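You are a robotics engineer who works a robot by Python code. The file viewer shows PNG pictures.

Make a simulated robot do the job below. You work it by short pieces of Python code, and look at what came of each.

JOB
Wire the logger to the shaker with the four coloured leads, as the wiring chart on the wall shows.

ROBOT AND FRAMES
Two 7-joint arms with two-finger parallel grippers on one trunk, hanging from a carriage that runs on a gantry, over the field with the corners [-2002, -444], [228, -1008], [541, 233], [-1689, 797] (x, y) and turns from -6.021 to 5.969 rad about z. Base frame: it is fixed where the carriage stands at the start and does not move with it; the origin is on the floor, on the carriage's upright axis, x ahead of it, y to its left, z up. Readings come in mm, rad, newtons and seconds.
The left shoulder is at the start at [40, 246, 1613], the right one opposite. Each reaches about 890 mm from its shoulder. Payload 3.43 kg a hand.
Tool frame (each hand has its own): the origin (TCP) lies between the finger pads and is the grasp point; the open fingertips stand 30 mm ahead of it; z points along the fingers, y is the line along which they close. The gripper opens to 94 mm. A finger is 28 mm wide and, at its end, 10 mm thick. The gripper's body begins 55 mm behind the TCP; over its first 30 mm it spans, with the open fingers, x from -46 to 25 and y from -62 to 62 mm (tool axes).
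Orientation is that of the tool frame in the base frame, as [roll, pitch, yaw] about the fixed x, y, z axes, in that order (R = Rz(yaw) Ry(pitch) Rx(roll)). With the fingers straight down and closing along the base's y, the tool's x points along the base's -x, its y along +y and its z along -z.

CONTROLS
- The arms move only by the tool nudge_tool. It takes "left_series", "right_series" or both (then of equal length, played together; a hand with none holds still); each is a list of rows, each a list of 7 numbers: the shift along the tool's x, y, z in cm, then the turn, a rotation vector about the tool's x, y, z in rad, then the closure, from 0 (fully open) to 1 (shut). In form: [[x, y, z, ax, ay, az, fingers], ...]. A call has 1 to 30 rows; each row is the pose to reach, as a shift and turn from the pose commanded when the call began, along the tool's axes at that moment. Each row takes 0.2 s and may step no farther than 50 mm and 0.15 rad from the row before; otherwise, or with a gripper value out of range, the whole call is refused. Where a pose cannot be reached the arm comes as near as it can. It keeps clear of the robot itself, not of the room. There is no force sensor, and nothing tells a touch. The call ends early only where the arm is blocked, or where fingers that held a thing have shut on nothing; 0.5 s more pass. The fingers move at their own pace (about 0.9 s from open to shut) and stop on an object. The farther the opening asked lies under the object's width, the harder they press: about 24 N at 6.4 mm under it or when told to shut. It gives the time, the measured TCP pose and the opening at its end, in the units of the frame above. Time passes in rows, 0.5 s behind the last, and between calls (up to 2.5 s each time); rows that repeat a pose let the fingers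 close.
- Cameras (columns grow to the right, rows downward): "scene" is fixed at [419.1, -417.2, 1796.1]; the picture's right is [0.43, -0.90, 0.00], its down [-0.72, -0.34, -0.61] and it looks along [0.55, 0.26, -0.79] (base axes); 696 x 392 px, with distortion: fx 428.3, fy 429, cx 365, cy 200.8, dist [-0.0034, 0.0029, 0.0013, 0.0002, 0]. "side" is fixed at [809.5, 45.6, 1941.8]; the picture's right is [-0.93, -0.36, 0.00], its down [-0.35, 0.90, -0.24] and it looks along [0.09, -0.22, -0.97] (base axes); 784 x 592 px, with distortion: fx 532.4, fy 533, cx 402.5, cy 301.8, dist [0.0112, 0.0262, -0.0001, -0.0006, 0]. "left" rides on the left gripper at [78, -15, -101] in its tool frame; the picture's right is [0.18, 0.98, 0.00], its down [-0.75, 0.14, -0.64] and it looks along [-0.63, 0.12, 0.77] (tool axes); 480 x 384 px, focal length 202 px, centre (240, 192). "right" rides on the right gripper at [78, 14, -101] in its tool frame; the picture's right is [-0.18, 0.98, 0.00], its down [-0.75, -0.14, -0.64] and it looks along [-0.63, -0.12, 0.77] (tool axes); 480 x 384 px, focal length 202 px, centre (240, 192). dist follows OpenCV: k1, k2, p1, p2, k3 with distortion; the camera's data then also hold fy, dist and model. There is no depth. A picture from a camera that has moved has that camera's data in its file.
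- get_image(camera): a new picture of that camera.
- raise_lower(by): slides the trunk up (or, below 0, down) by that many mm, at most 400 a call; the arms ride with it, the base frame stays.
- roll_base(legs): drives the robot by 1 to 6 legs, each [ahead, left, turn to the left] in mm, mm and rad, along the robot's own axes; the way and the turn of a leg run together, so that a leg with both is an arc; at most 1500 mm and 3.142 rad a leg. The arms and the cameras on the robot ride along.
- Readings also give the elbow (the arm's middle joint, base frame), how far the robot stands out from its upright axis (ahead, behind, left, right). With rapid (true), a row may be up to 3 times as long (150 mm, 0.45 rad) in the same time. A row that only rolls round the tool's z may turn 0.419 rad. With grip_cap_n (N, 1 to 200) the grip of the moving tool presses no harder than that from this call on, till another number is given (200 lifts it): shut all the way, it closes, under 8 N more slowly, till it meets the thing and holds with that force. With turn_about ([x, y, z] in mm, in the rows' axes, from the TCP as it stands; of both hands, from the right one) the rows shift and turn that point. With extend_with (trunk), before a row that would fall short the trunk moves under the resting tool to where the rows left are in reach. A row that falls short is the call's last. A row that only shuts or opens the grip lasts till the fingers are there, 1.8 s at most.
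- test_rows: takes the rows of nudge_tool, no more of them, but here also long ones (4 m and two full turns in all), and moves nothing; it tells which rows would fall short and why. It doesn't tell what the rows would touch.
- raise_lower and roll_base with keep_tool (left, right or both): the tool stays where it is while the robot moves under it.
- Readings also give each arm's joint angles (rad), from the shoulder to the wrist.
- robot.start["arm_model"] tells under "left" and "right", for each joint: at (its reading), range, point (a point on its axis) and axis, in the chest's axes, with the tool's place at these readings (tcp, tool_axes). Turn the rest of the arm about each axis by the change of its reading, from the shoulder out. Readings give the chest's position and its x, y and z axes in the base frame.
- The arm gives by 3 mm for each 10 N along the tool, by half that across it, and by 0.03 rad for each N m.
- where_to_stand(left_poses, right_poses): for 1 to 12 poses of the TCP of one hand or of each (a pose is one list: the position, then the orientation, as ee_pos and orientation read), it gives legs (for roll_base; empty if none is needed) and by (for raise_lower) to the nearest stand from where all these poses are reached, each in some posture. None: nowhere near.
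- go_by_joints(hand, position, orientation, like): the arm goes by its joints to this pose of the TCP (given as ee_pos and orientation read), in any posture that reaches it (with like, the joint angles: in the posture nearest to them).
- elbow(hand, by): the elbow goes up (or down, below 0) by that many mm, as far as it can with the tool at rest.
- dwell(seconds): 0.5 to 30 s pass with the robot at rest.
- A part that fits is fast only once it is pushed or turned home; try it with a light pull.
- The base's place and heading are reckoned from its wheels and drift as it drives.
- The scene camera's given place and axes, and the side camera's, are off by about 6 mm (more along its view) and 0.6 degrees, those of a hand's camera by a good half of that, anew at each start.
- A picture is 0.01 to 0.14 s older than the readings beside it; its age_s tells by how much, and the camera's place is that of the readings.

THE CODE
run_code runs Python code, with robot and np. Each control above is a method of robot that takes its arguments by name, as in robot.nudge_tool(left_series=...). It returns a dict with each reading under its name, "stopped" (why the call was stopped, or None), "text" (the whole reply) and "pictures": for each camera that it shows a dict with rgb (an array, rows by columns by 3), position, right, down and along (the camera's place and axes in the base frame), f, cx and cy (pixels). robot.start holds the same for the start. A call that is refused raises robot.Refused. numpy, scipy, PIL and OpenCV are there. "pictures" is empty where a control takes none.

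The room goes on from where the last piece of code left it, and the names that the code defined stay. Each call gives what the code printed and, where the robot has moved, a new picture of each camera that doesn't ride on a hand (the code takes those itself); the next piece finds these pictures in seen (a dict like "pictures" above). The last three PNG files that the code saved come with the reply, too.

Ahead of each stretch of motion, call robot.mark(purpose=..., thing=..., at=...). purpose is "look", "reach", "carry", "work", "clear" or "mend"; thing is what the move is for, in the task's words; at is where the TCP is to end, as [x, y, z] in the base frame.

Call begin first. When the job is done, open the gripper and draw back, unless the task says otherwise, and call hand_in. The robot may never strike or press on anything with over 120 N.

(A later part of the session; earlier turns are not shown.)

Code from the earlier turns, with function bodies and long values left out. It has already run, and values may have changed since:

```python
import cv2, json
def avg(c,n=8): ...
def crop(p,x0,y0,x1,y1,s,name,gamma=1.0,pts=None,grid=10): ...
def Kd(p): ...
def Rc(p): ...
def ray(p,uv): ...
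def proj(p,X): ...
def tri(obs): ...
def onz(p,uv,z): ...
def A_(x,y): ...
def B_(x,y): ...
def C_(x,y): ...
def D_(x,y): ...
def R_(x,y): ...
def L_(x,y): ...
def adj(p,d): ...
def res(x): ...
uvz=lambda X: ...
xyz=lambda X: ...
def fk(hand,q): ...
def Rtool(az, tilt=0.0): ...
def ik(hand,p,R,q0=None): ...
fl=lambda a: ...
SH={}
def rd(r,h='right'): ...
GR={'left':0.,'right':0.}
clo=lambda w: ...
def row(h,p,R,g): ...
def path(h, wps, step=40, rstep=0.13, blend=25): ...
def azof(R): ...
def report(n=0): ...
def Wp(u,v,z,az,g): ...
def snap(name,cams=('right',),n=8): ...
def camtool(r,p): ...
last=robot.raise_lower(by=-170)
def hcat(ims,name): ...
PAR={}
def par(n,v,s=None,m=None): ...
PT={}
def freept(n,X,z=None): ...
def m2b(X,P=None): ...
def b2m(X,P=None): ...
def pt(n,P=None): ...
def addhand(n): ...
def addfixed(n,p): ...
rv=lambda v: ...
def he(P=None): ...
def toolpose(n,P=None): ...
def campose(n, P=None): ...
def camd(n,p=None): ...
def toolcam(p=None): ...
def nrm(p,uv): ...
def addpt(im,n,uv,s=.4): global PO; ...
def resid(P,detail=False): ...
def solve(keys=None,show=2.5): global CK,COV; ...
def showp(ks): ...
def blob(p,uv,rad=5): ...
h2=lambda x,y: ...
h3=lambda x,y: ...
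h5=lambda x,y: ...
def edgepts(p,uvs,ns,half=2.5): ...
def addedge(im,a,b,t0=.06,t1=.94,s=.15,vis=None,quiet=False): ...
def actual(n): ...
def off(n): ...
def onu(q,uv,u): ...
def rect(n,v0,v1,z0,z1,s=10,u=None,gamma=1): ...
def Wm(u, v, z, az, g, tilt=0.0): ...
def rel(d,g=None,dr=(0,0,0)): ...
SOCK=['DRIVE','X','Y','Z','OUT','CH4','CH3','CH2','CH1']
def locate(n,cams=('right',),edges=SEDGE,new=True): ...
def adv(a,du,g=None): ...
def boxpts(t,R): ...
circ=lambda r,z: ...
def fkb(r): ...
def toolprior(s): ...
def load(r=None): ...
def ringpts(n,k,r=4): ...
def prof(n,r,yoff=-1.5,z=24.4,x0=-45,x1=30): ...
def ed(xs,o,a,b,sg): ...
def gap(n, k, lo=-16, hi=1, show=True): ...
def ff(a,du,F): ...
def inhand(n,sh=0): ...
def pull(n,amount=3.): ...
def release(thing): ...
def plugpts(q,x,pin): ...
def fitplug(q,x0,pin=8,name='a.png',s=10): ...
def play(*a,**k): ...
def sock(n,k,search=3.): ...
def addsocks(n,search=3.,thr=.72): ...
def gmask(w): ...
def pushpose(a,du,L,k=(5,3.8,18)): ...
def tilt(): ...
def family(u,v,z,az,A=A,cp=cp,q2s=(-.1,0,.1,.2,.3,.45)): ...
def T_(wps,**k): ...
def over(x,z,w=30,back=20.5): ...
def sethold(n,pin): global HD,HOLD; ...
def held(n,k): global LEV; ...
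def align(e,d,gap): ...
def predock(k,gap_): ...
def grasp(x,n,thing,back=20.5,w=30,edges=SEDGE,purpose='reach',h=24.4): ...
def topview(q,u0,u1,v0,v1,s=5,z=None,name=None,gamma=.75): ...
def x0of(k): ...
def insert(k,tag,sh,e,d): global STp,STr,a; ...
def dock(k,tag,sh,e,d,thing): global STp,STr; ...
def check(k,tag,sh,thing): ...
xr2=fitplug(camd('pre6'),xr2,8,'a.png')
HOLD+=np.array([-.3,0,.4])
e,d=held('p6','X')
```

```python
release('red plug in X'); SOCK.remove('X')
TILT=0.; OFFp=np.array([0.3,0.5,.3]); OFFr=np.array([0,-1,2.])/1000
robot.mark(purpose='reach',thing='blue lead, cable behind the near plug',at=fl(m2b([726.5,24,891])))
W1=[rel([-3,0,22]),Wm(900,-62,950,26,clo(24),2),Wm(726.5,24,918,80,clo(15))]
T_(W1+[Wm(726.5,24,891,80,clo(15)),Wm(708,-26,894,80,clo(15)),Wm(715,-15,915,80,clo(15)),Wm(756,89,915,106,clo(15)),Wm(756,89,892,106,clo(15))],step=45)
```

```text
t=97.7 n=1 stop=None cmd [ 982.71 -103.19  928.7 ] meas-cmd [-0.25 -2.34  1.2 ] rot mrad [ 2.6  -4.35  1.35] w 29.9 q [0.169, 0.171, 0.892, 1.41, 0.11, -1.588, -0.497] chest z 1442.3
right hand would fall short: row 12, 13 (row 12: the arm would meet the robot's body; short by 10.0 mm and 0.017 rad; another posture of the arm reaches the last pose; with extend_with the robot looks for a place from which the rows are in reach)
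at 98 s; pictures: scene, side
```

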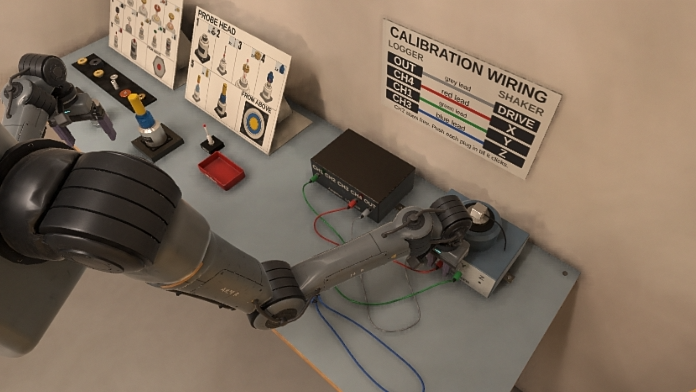

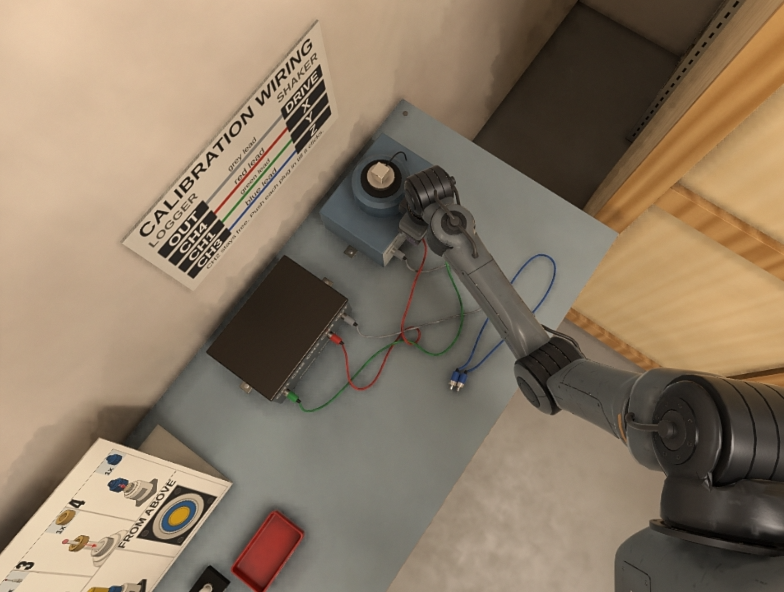

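```python
W1=[rel([-3,0,22]),Wm(900,-62,950,34,clo(24),2),Wm(757,22,918,103,clo(15))]
T_(W1+[Wm(757,22,891,103,clo(15)),Wm(770,-30,895,103,clo(15)),Wm(768,-15,915,103,clo(15)),Wm(762,38,915,100,clo(15)),Wm(762,38,892,100,clo(15))],step=45)
```

```text
every row is in reach
at 98 s; pictures: scene, side
```

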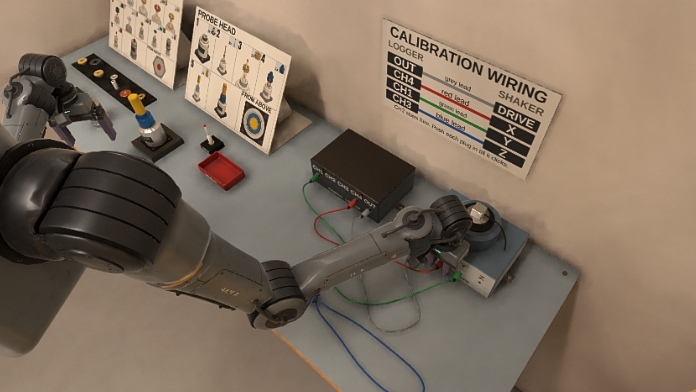

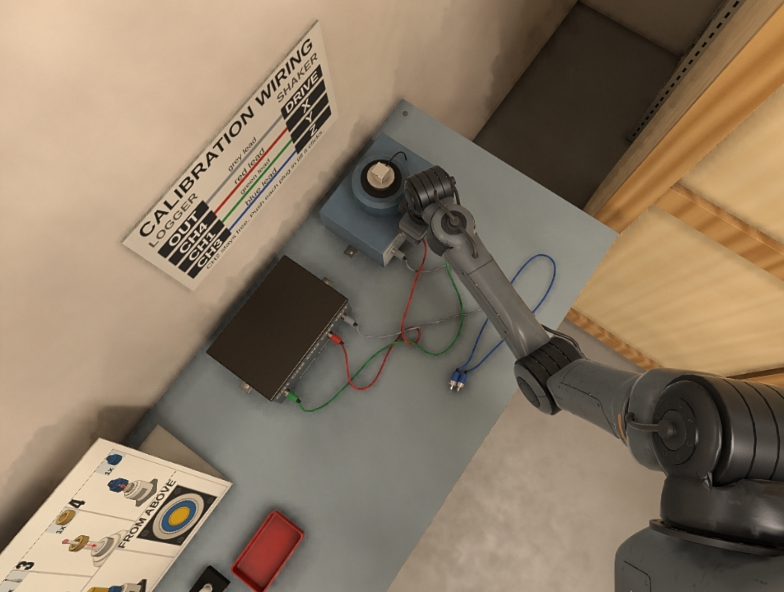

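```python
robot.mark(purpose='reach',thing='blue lead, cable behind the far plug',at=fl(m2b([757,22,891])))
W1=[rel([-3,0,22]),Wm(900,-62,950,34,clo(24),2),Wm(757,22,915,103,clo(18))]
play(path('right',W1,step=40,rstep=.145,blend=11))
locate('pre7',('right','scene','side')); print(actual('pre7')[0],*off('pre7'))
crop(SH['pre7']['right'],0,0,480,330,3,'b.png',grid=20,gamma=.7)
topview(camd('pre7'),710,810,-30,120,s=8,z=PAR['z0']+2.2,name='a.png')
```

```text
t=102.7 n=15 stop=None cmd [756.69  21.43 914.7 ] meas-cmd [1.56 0.56 0.4 ] rot mrad [ 3.28 -1.88  2.33] w 17.6 q [-0.414, -0.204, 0.476, 2.059, 0.63, -1.609, -2.426] chest z 1442.2
CH3 0.83 [ 0.52 -0.02] | CH2 0.77 [ 0.27 -0.17] | 
rms 0.54 1245 big: []
pre7 Q_l0 Q_r0 72 0.07 | rms 0.54 1247 big: []
[758.68  22.5  915.04] [1.98 1.   0.34] [ 1.5  -1.15  2.5 ]
at 103 s; pictures: scene, side, b.png, a.png
```

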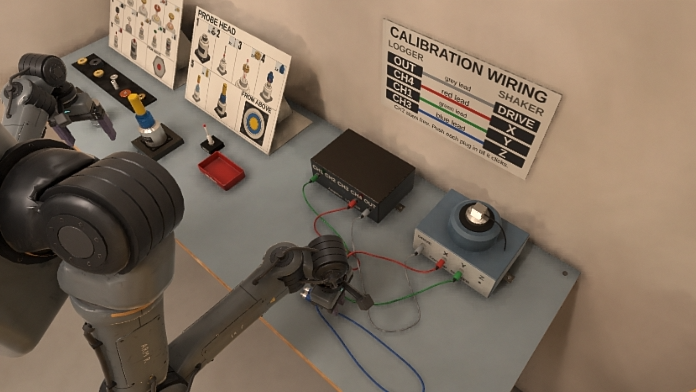

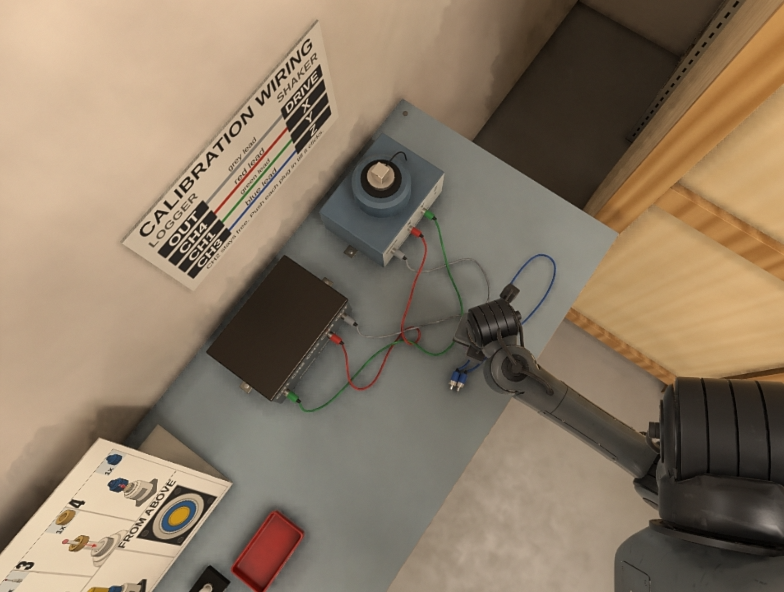

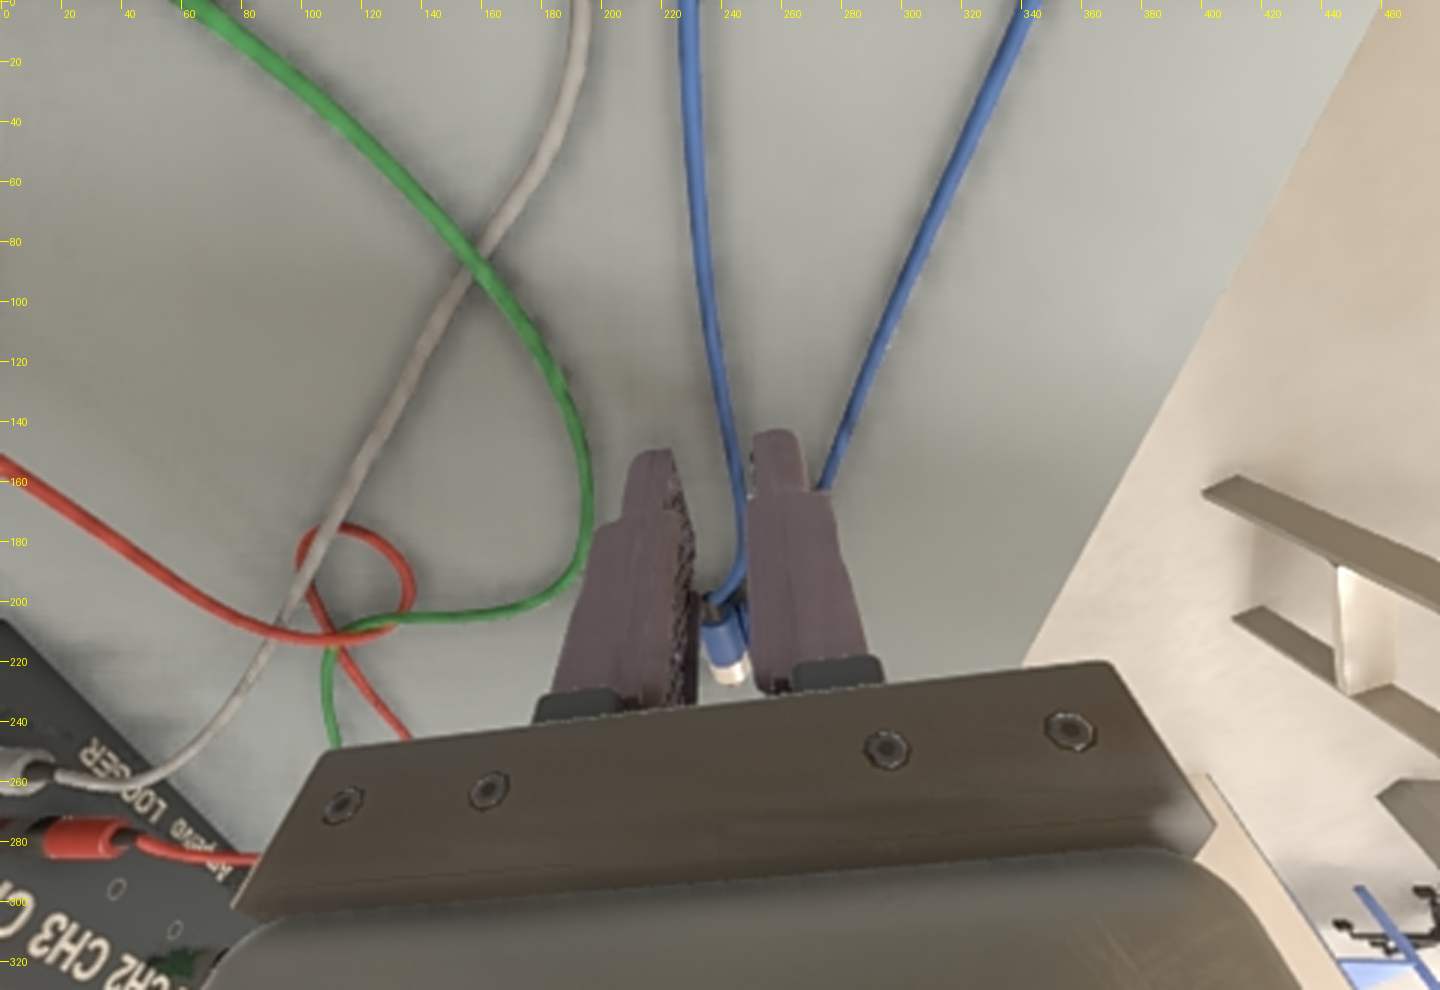

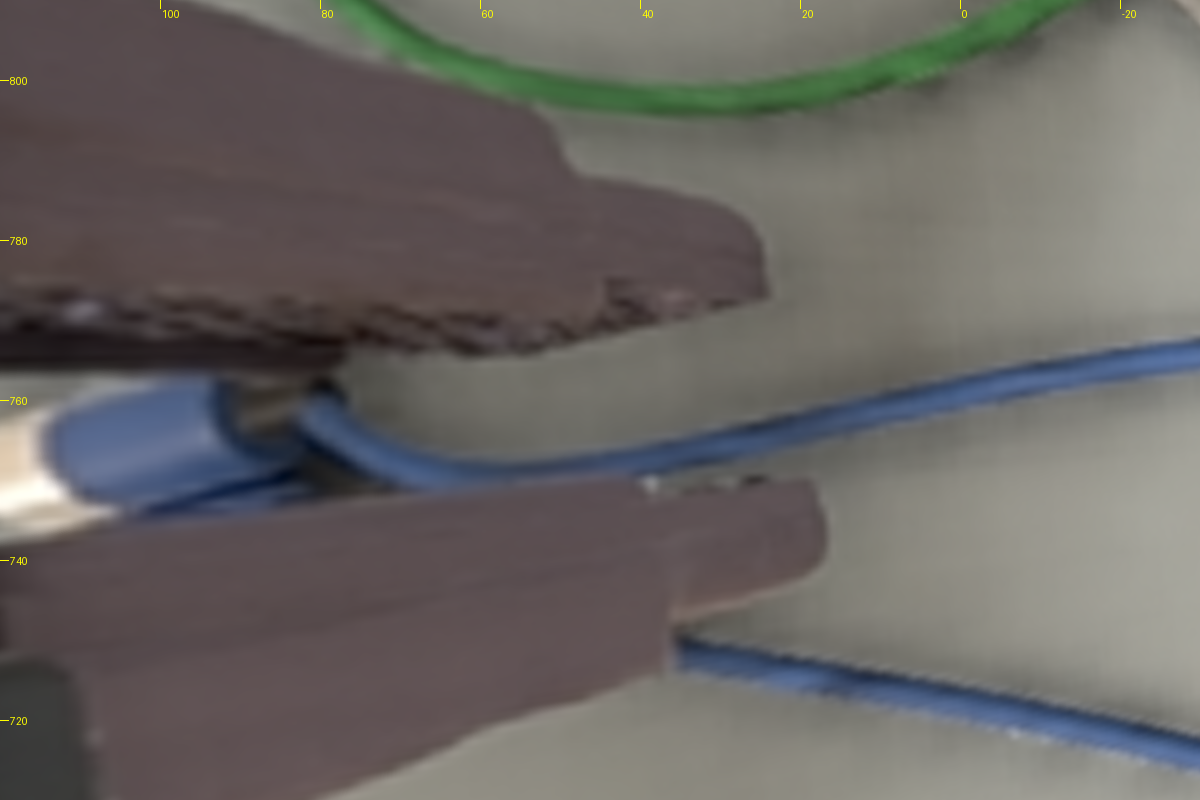

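```python
OFFp=np.array([1.2,.8,.3]); OFFr=np.array([1,-1,2.])/1000
g_=GR['right']; b=Wm(756,22,891.2,102,g_)
play(path('right',[b],step=18)+[(b[0],b[1],1.)],grip_cap_n=10); load()
s=snap('cab'); addhand('cab'); print(actual('cab')[0])
crop(s['right'],190,110,310,235,7,'a.png',gamma=.6)
if 1.0<last['right_gripper_width']<5.5:
    robot.mark(purpose='work',thing='draw the far blue plug clear of the other by its cable',at=fl(m2b([768,-32,893])))
    play(path('right',[Wm(768,-32,893.5,102,1.)],step=16))
    locate('cab2',('right','side')); topview(camd('side',SH['cab2']['side']),700,810,-10,140,s=7,name='c.png')
    crop(SH['cab2']['right'],0,0,480,330,3,'b.png',grid=20,gamma=.7)
```

```text
t=106.0 n=4 stop=None cmd [754.79  21.13 890.9 ] meas-cmd [1.28 0.1  0.8 ] rot mrad [3.19 3.14 1.79] w 3.4 q [-0.36, -0.213, 0.466, 1.967, 0.899, -1.546, -2.67] chest z 1441.8
chest shift [-0.39  0.73 -1.4 ] tilt mrad [0. 0.]
[755.49  21.86 890.81]
t=107.6 n=6 stop=None cmd [766.81 -32.87 893.2 ] meas-cmd [ 2.27 -0.58 -0.4 ] rot mrad [3.19 3.14 1.79] w 3.4 q [-0.267, -0.216, 0.688, 1.916, 0.808, -1.581, -2.786] chest z 1441.8

rms 0.54 1259 big: []
cab2 Q_l0 Q_r0 39 0.07 | rms 0.54 1261 big: []
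at 108 s; pictures: scene, side, a.png, c.png, b.png
```

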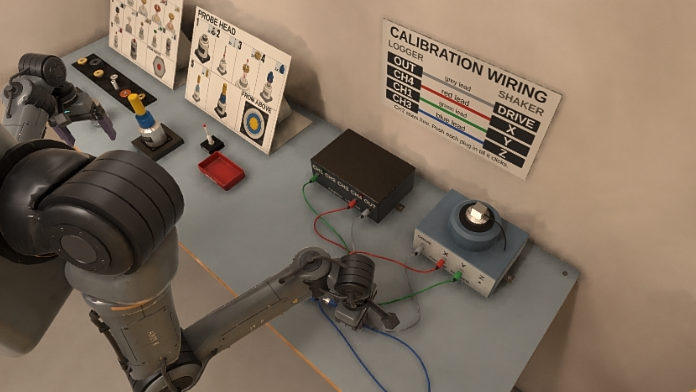

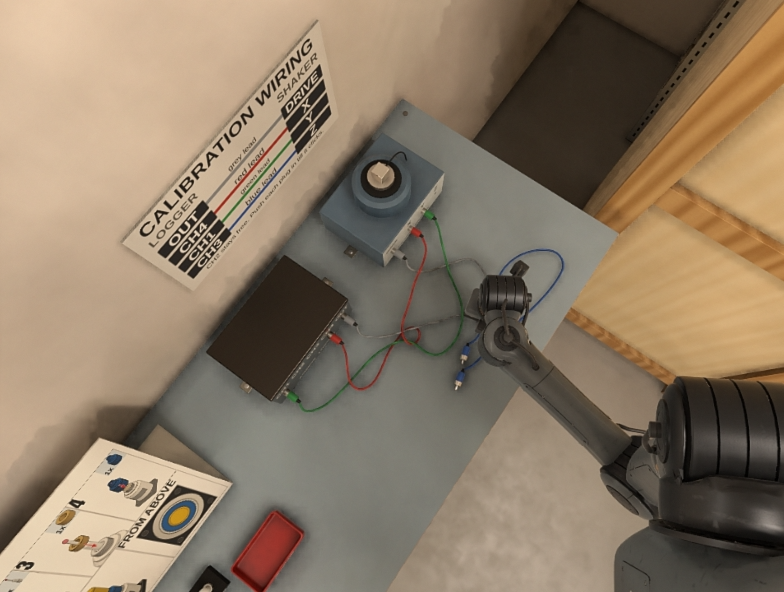

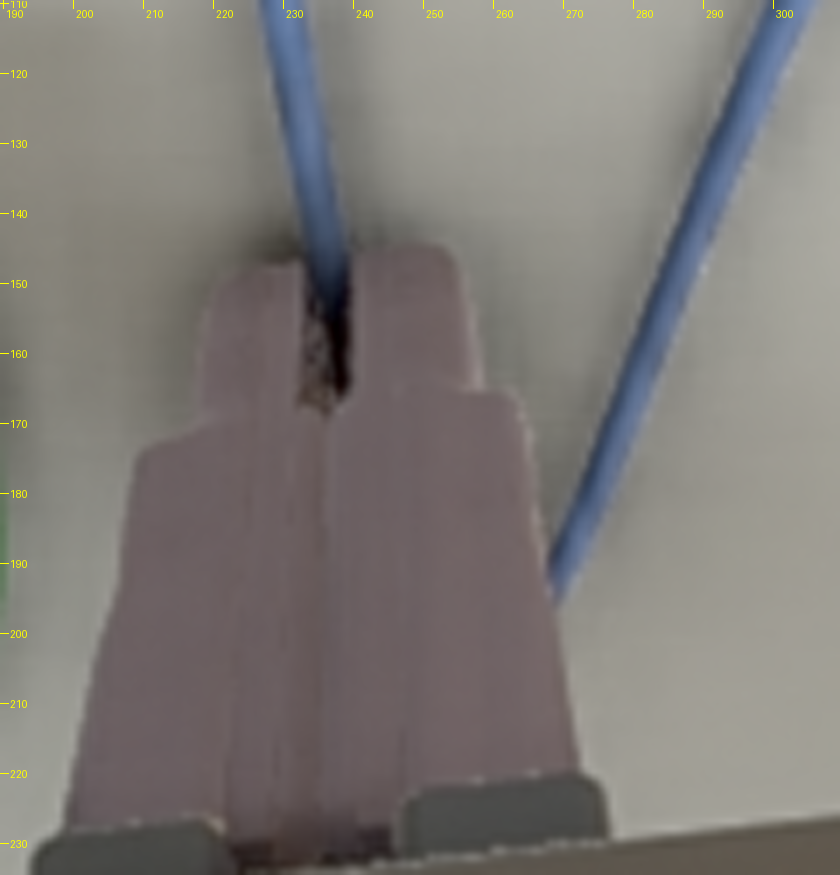

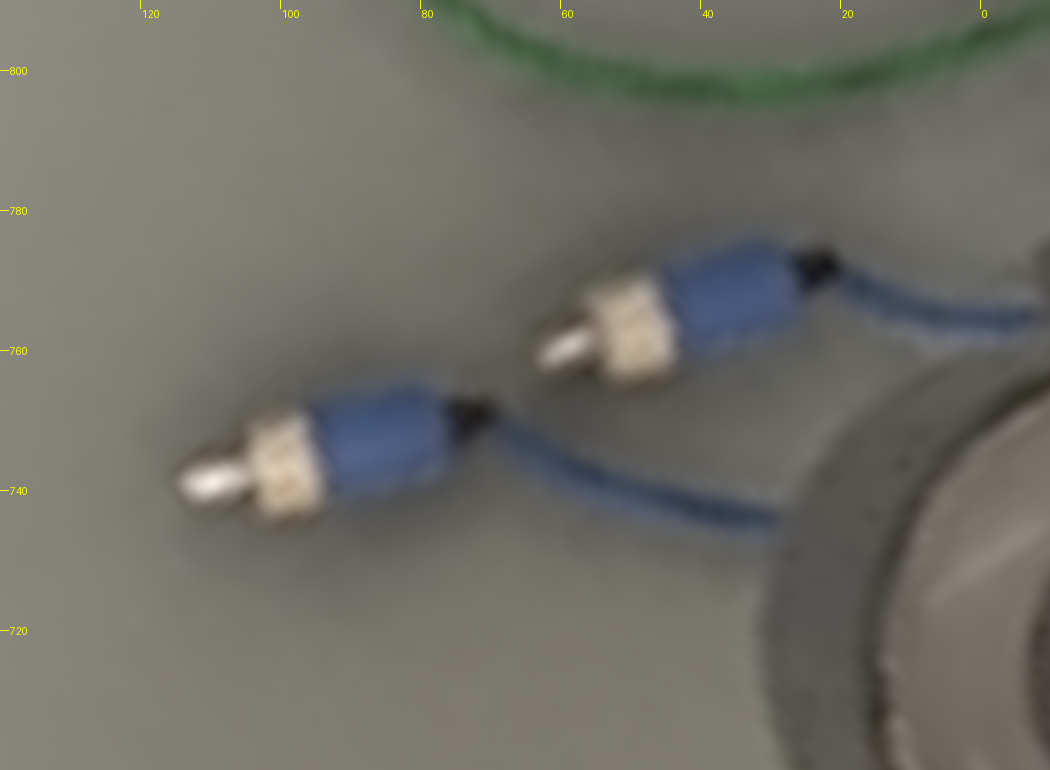

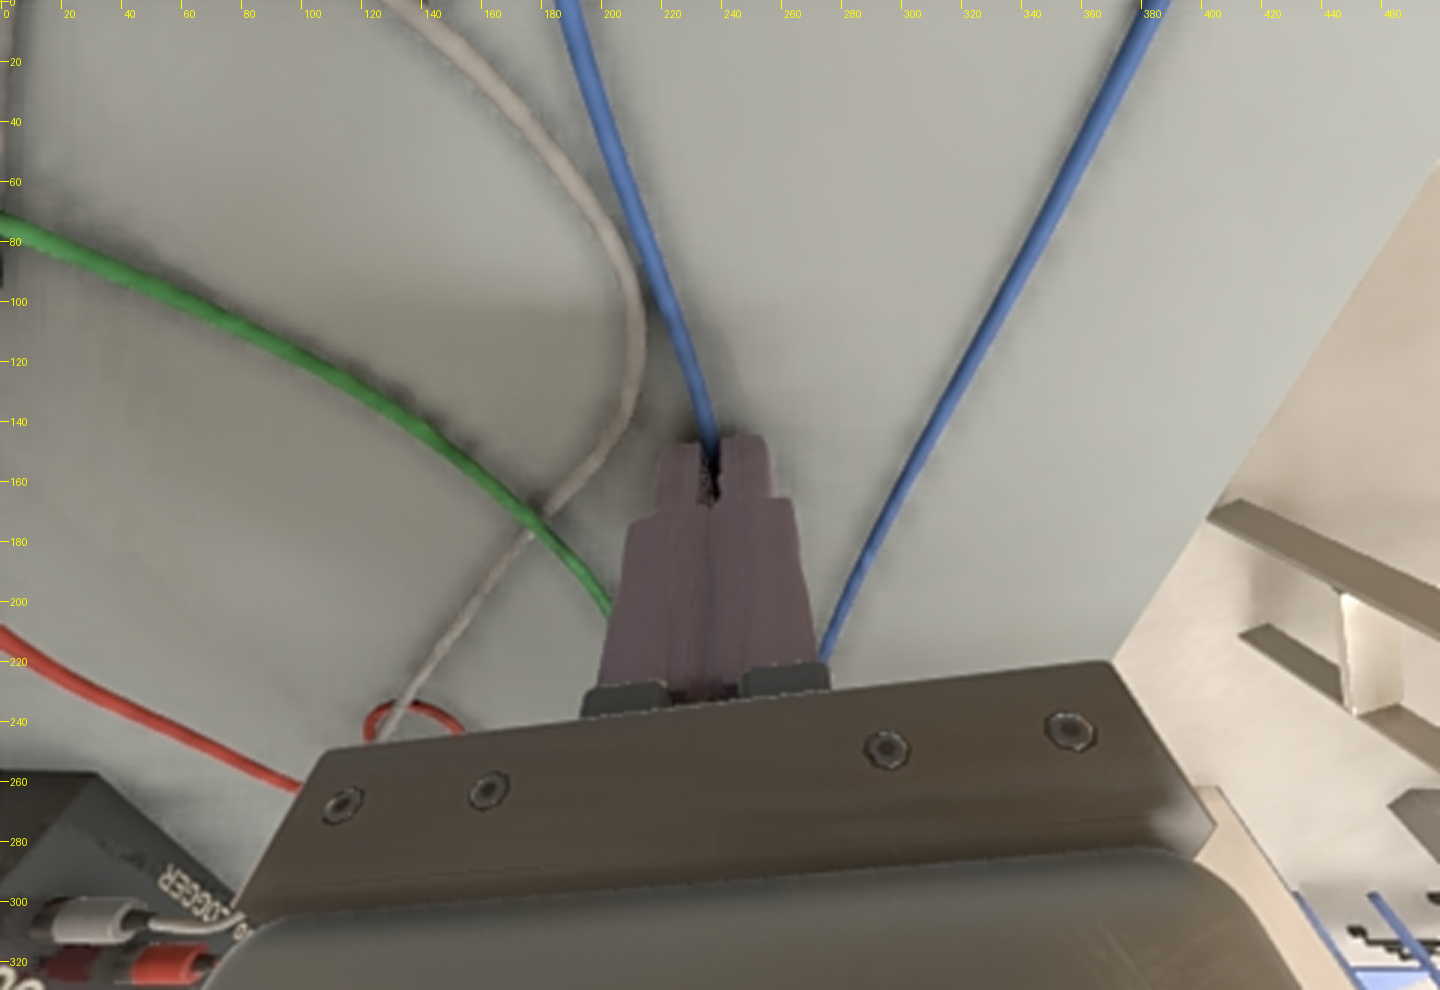

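```python
xb1=np.array([762,54,107.])
robot.mark(purpose='reach',thing='blue lead, first plug',at=fl(over(xb1,892)[0]))
r0=rel([0,0,0],clo(22)); GR['right']=clo(22)
play([r0]+path('right',[rel([-1,6,18]),over(xb1,912,22)],step=30,blend=12),grip_cap_n=200)
locate('pre7b',('right','side')); print(actual('pre7b')[0],*off('pre7b'))
xb1=fitplug(camd('pre7b'),xb1,8,'a.png')
topview(camd('pre7b'),710,810,-10,130,s=8,z=PAR['z0']+2.2,name='c.png')
```

```text
t=110.0 n=6 stop=None cmd [766.78  33.53 911.7 ] meas-cmd [-0.8  -0.51  0.9 ] rot mrad [-0.05  2.44  0.52] w 21.9 q [-0.405, -0.124, 0.37, 2.025, 0.813, -1.623, -2.548] chest z 1441.8
CH3 0.82 [ 0.31 -0.33] | CH2 0.75 [ 0.03 -0.36] | 
rms 0.53 1271 big: []
pre7b Q_l0 Q_r0 67 0.08 | rms 0.54 1273 big: []
[767.12  34.63 912.37] [0.32 1.03 0.67] [0.37 1.91 0.01]
plug collar [761.34  55.23] az 101.6 n 47 rms 0.45
at 110 s; pictures: scene, side, a.png, c.png
```

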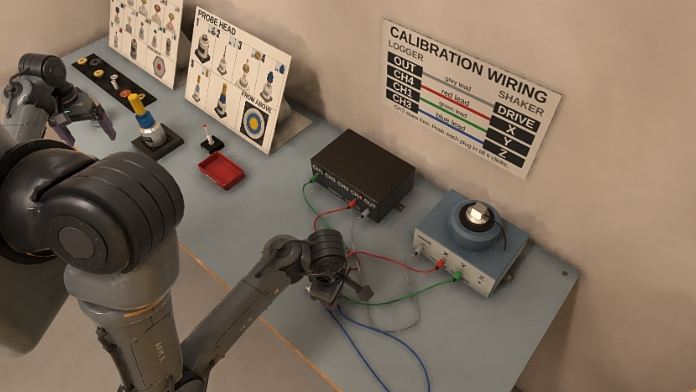

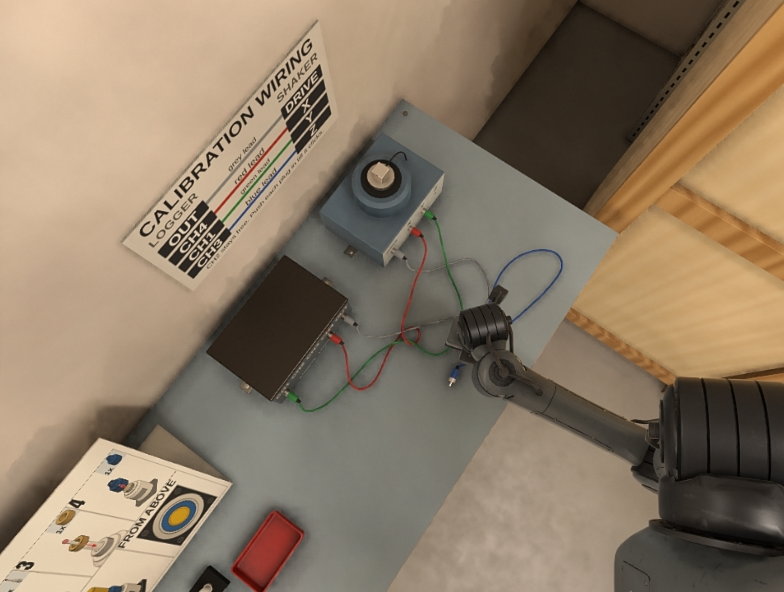

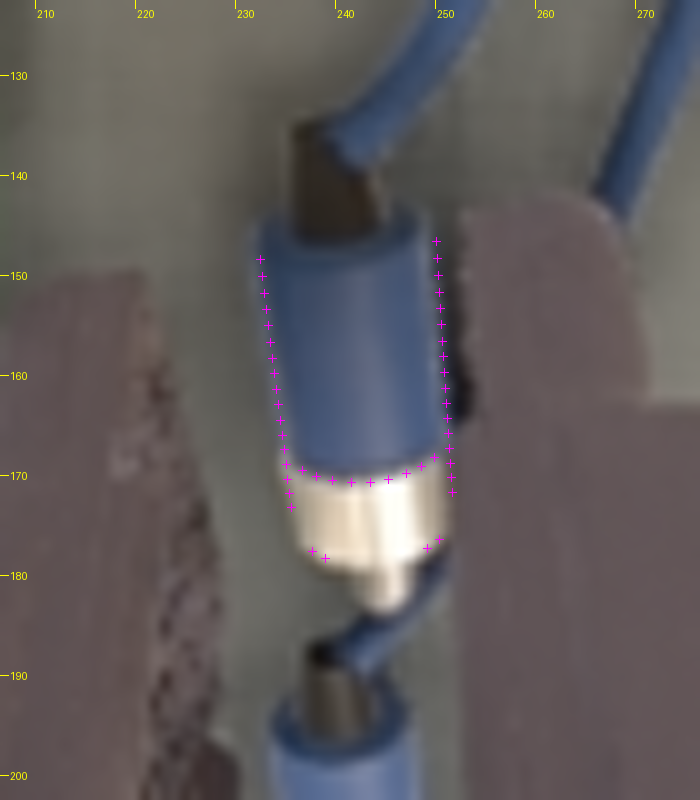

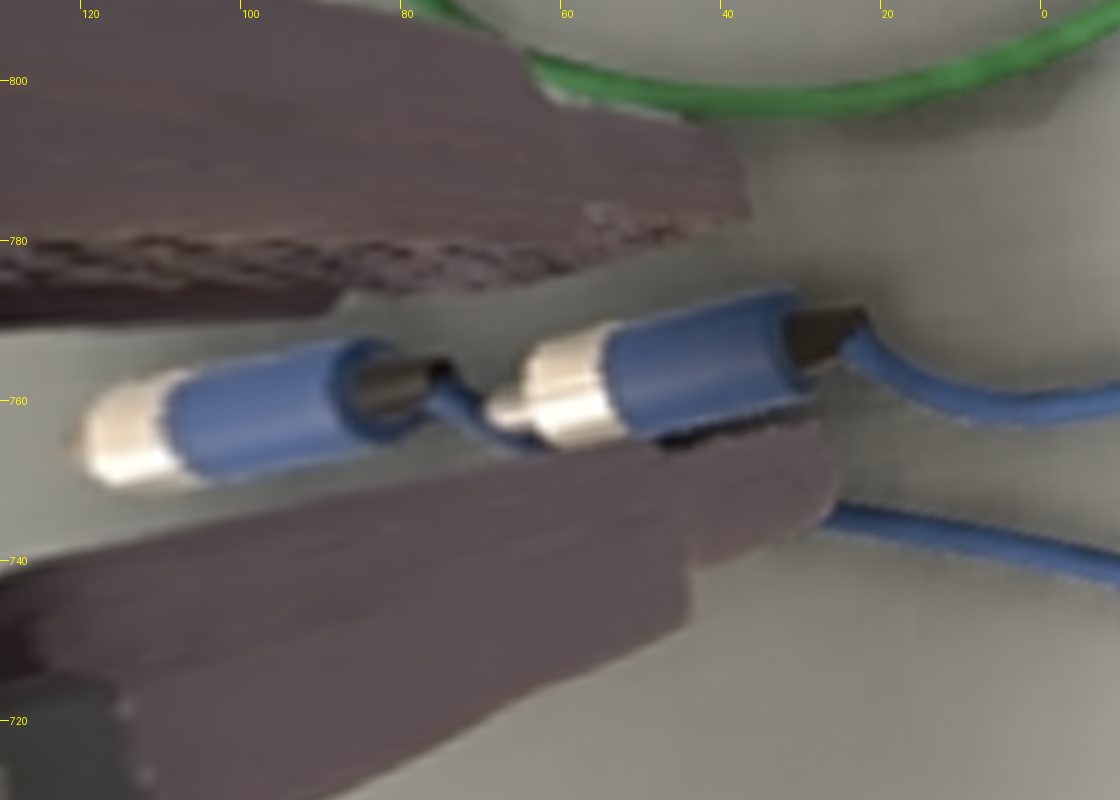

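```python
xb1[2]=103.5; OFFp=np.array([.6,.9,.4]); OFFr=np.array([1,1.5,1.])/1000
play(path('right',[over(xb1,PAR['zp']+27.2,22)],step=18)); load()
locate('g7'); print(actual('g7')[0],*off('g7'))
x_=fitplug(camd('g7'),xb1,8,'a.png'); t,R=actual('g7'); h_=R.T@(np.r_[x_[:2],PAR['zp']]-t); print('collar in tool',h_)
dz=27.1-h_[2]
if abs(h_[0]+20.5)<2.5 and abs(h_[1])<2:
    play([rel([0,0,dz]),rel([0,0,dz],1.)] if abs(dz)>.4 else [rel([0,0,0],1.)])
    locate('c7'); print(actual('c7')[0],*off('c7')); sethold('c7',9.3); inhand('c7',1.5)
    crop(SH['c7']['right'],205,130,285,220,10,'c.png',gamma=.6)
```

```text
t=111.2 n=3 stop=None cmd [765.51  34.33 894.  ] meas-cmd [-0.04  0.32 -0.3 ] rot mrad [1.36 4.26 5.61] w 21.9 q [-0.367, -0.182, 0.419, 1.969, 0.815, -1.559, -2.56] chest z 1441.8
chest shift [-0.29  0.75 -1.4 ] tilt mrad [ 0.02 -0.1 ]
CH3 0.8 [ 0.65 -0.65] | CH2 0.75 [ 0.21 -0.55] | 
rms 0.54 1283 big: []
g7 Q_l0 Q_r0 65 0.08 | rms 0.54 1285 big: []
[766.72  35.1  894.32] [1.2  0.71 0.32] [-1.01  2.6   4.83]
plug collar [763.18  55.35] az 99.5 n 46 rms 0.37
collar in tool [-20.56  -1.4   27.08]
t=111.9 n=1 stop=None cmd [765.51  34.33 894.  ] meas-cmd [-0.31 -0.26 -0.2 ] rot mrad [-0.59  3.79  5.6 ] w 13.6 q [-0.368, -0.182, 0.419, 1.97, 0.815, -1.559, -2.562] chest z 1441.8
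CH3 0.8 [ 1.19 -0.67] | CH2 0.74 [ 1.05 -0.83] | 
rms 0.54 1295 big: []
c7 Q_l0 Q_r0 62 0.08 | rms 0.55 1297 big: []
[766.63  34.56 894.32] [1.11 0.17 0.32] [-1.36  2.53  4.9 ]
apparent [-18.97 -10.07] collar in tool [-20.9   -0.35  27.08] axis [-1000.       0.      -2.05]
c7 in hand [-18.97 -10.07   9.29]
at 112 s; pictures: scene, side, a.png, c.png
```

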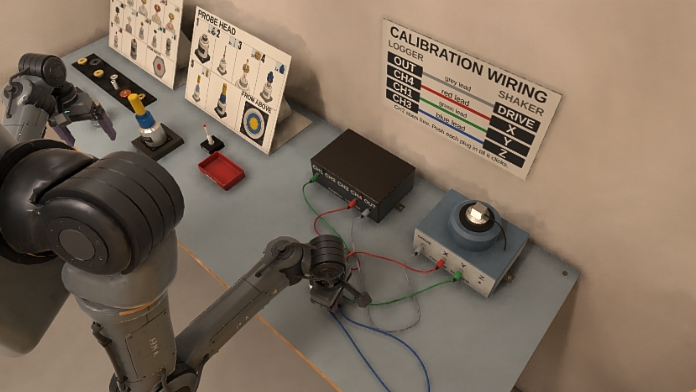

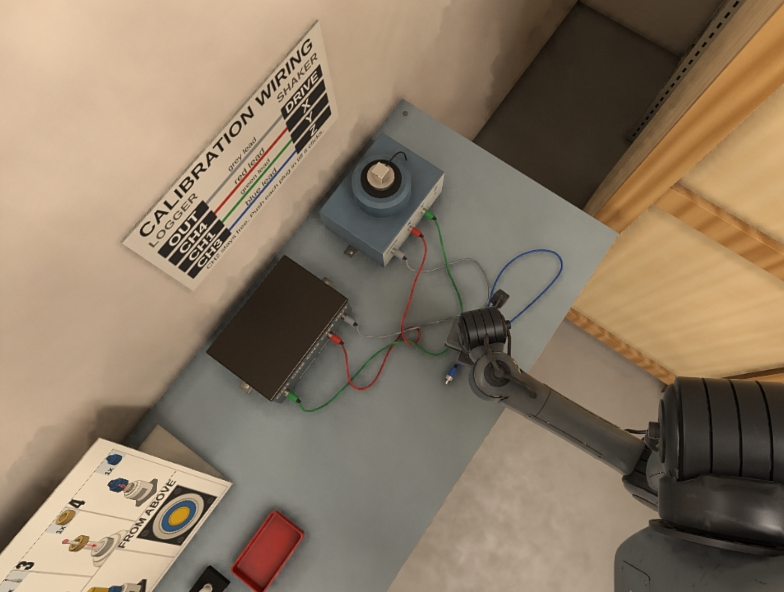

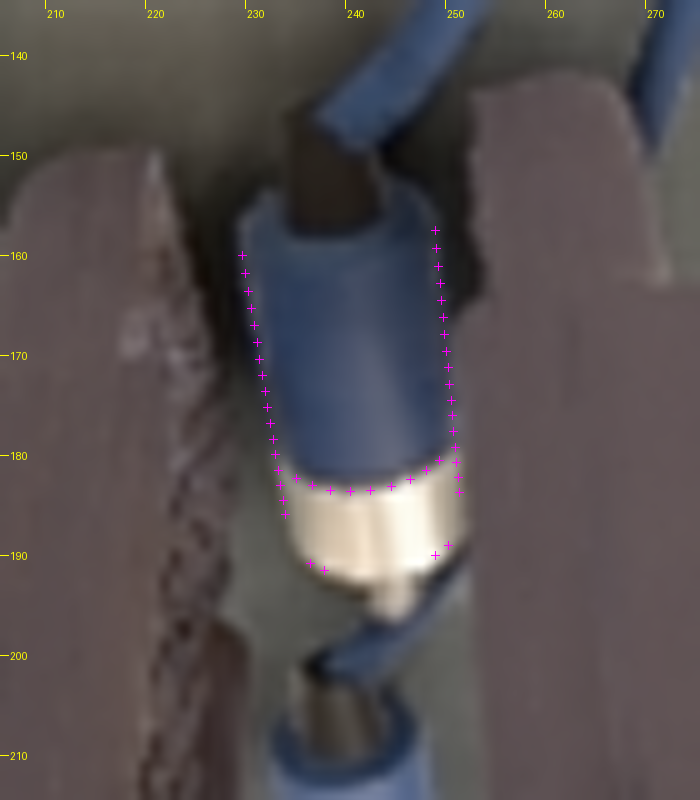

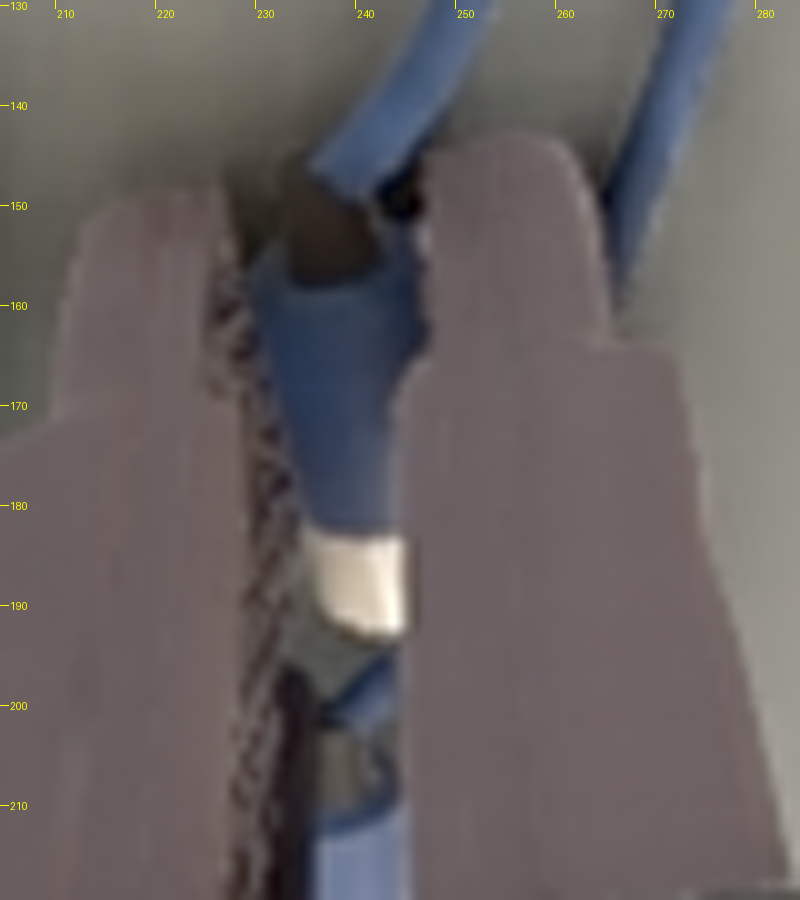

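```python
OFFp=np.array([.3,.8,.8]); OFFr=np.array([0,0,2])/1000
robot.mark(purpose='carry',thing='blue lead plug to shaker Z',at=fl(predock('Z',-9.5)[0]))
play(path('right',[rel([0,0,40]),Wm(915,-185,934,10,1.),predock('Z',9)],step=36,rstep=.14,blend=24))
locate('p7',('right','scene','side')); e,d=held('p7','Z'); inhand('p7',1.5)
crop(SH['p7']['right'],0,0,480,330,3,'b.png',grid=20,gamma=.7,pts=np.r_[ringpts('p7','Y',7),ringpts('p7','X',7),ringpts('p7','DRIVE',7)])
```

```text
t=115.6 n=16 stop=None cmd [ 968.13 -199.19  930.4 ] meas-cmd [ 1.97 -1.78  0.9 ] rot mrad [-3.59 -3.05  6.84] w 13.6 q [0.365, 0.4, 0.922, 1.009, 1.134, -1.497, -1.599] chest z 1442.7

rms 0.55 1303 big: []
p7 P_l0 P_r0 90 0.14 | p7 P_l P_r 72 0.1 | rms 0.55 1307 big: []
p7 tcp [ 970.81 -200.14  931.74] socket-tip [ 6.52  1.7  -0.57] plug yaw,pitch mrad [3.9  1.19] off [ 2.75 -0.95  1.34] [-2.51 -1.19  5.9 ]
p7 in hand [-18.76 -10.14   9.33]
at 116 s; pictures: scene, side, b.png
```

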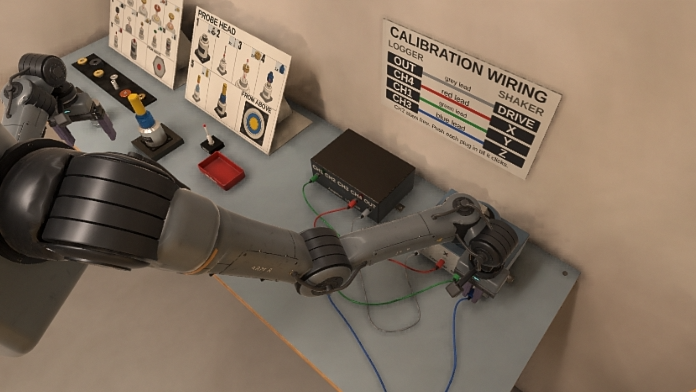

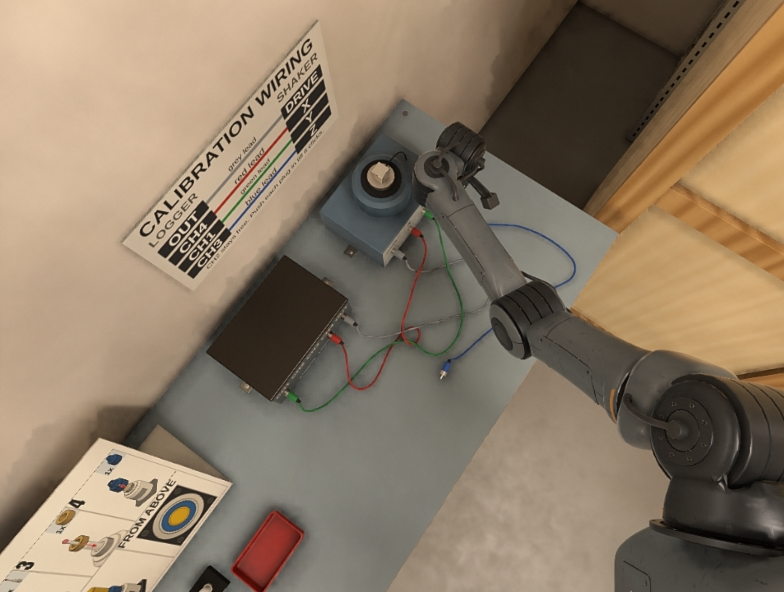

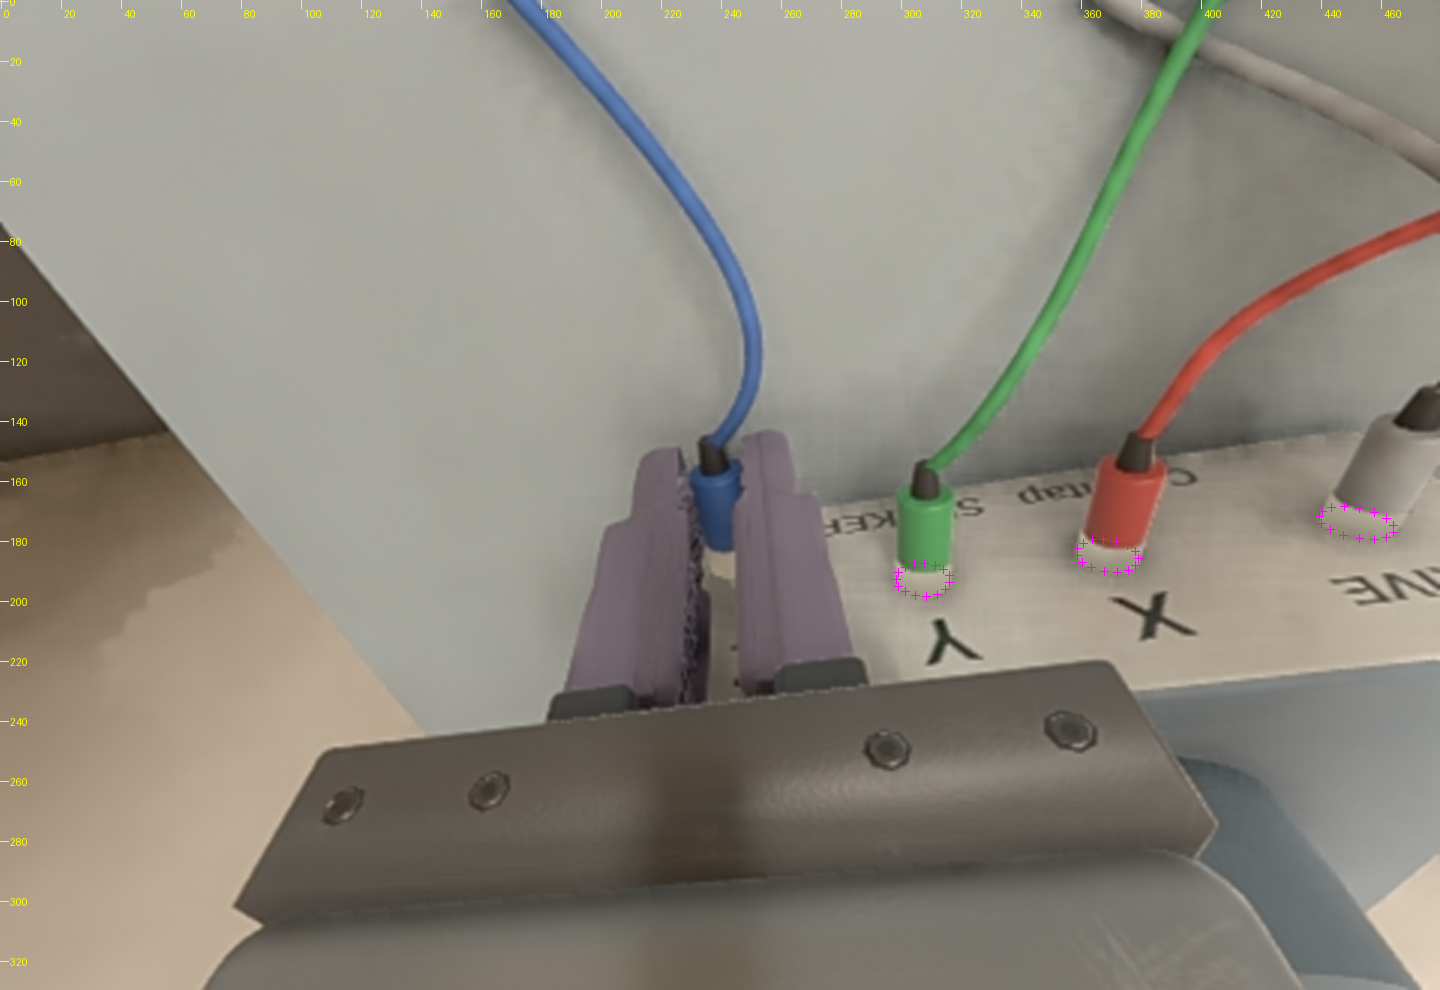

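```python
def rectf(n,c,hw,hh,s=5):
    q=camd(n); vv,zz=np.meshgrid(np.arange(-hw,hw+.01,1/s),np.arange(-hh,hh+.01,1/s)); uv=proj(q,c+np.c_[np.zeros(vv.size),vv.ravel(),zz.ravel()]).reshape(*vv.shape,2).astype(np.float32)
    return cv2.remap(q['f32'].mean(2),uv[...,0],uv[...,1],cv2.INTER_CUBIC,borderMode=cv2.BORDER_REPLICATE)
par('LetZ',926.,1); PT['letY']=('Pu','vY','LetZ'); PT['letX']=('Pu','vX','LetZ')
def letter(n,k,ref,search=4):
    c=pt(k); m=cv2.matchTemplate(rectf(n,c,11+search,11+search),rectf(ref,c,11,11),cv2.TM_CCOEFF_NORMED); i,j=np.unravel_index(m.argmax(),m.shape)
    sp=lambda a,b,c:(a-c)/(2*(a-2*b+c)); return np.array([0,(j+sp(*m[i,j-1:j+2]))/5-search,(i+sp(*m[i-1:i+2,j]))/5-search]),m[i,j]
LET={'letY':['pre1','h5'],'letX':['pre1','p3','pre2']}
_locate=locate
def locate(n,*a_,**k_):
    _locate(n,*a_,**k_)
    if actual(n)[0][1]<-180:
        for k,refs in LET.items():
            o=[letter(n,k,r) for r in refs]; print(k,[(d[1:],round(float(s),2)) for d,s in o])
            addpt(n,k,proj(camd(n),pt(k)+np.mean([d for d,s in o],0))[0],.2)
        solve([f'{n}:{i}' for i in range(6)],show=3)
locate('p7',new=False); e,d=held('p7','Z')
for k in('Y','X','DRIVE'): gap('p7',k)
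robot.mark(purpose='work',thing='push blue plug home in shaker Z',at=fl(predock('Z',-9.5)[0]))
play(path('right',[align(e*[1,.6,.6],d*[1,.5,.5],2.0)],step=10))
locate('q7'); e,d=held('q7','Z'); STp,STr=off('q7')
hcat([crop(SH[n]['right'],228,175,260,220,20,None,gamma=.5,pts=ringpts(n,'Z',3.5)) for n in('p7','q7')],'c.png')
```

```text
rms 0.55 1308 big: []
p7 P_l0 P_r0 90 0.14 | p7 P_l P_r 71 0.11 | rms 0.55 1308 big: []
letY [(array([-0.1 ,  0.17]), 0.95), (array([0.55, 0.19]), 0.97)]
letX [(array([0.02, 0.13]), 0.98), (array([0.21, 0.05]), 0.94), (array([ 0.14, -0.03]), 0.98)]
rms 0.55 1312 big: []
p7 tcp [ 970.71 -200.36  931.75] socket-tip [ 6.62  1.92 -0.59] plug yaw,pitch mrad [3.71 1.38] off [ 2.65 -1.17  1.35] [-2.23 -1.38  5.71]
p7 Y edges [(-44.7, -5), (-42.0, -38), (-39.65, -9), (-32.35, -4), (-30.85, 31), (-29.0, 12), (-27.45, -4), (-8.4, 47), (-6.6, -6), (-4.5, -5), (2.2, 6), (5.55, 6)]
p7 X edges [(-51.15, -4), (-48.9, -3), (-46.5, 2), (-38.75, -24), (-35.55, -5), (-29.65, 22), (-27.95, 17), (-26.35, -8), (-7.7, 46), (-6.05, -7), (-3.9, -5), (2.1, 8), (5.8, 5)]
p7 DRIVE edges [(-34.0, 12), (-31.3, 11), (-29.0, 48), (-27.6, 31), (-26.15, -9), (-7.4, 26), (-5.55, -6), (-3.4, -6), (-1.2, -5), (1.35, 8), (5.35, 6)]
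t=116.3 n=2 stop=None cmd [ 972.76 -198.01  930.07] meas-cmd [ 1.06 -2.22  0.63] rot mrad [-2.6  -3.73  0.77] w 13.6 q [0.38, 0.401, 0.93, 0.99, 1.122, -1.478, -1.585] chest z 1442.7

rms 0.55 1318 big: []
q7 P_l0 P_r0 94 0.13 | q7 P_l P_r 72 0.11 | rms 0.55 1322 big: []
letY [(array([-0.33,  0.12]), 0.93), (array([0.32, 0.16]), 0.97)]
letX [(array([-0.22,  0.14]), 0.98), (array([-0.03,  0.06]), 0.94), (array([-0.11, -0.01]), 0.98)]
rms 0.55 1326 big: []
q7 tcp [ 974.11 -199.83  930.08] socket-tip [3.23 1.61 1.09] plug yaw,pitch mrad [-4.22  1.17] off [ 1.4  -1.82  0.01] [-1.28 -1.85 -1.3 ]
at 116 s; pictures: scene, side, c.png
```

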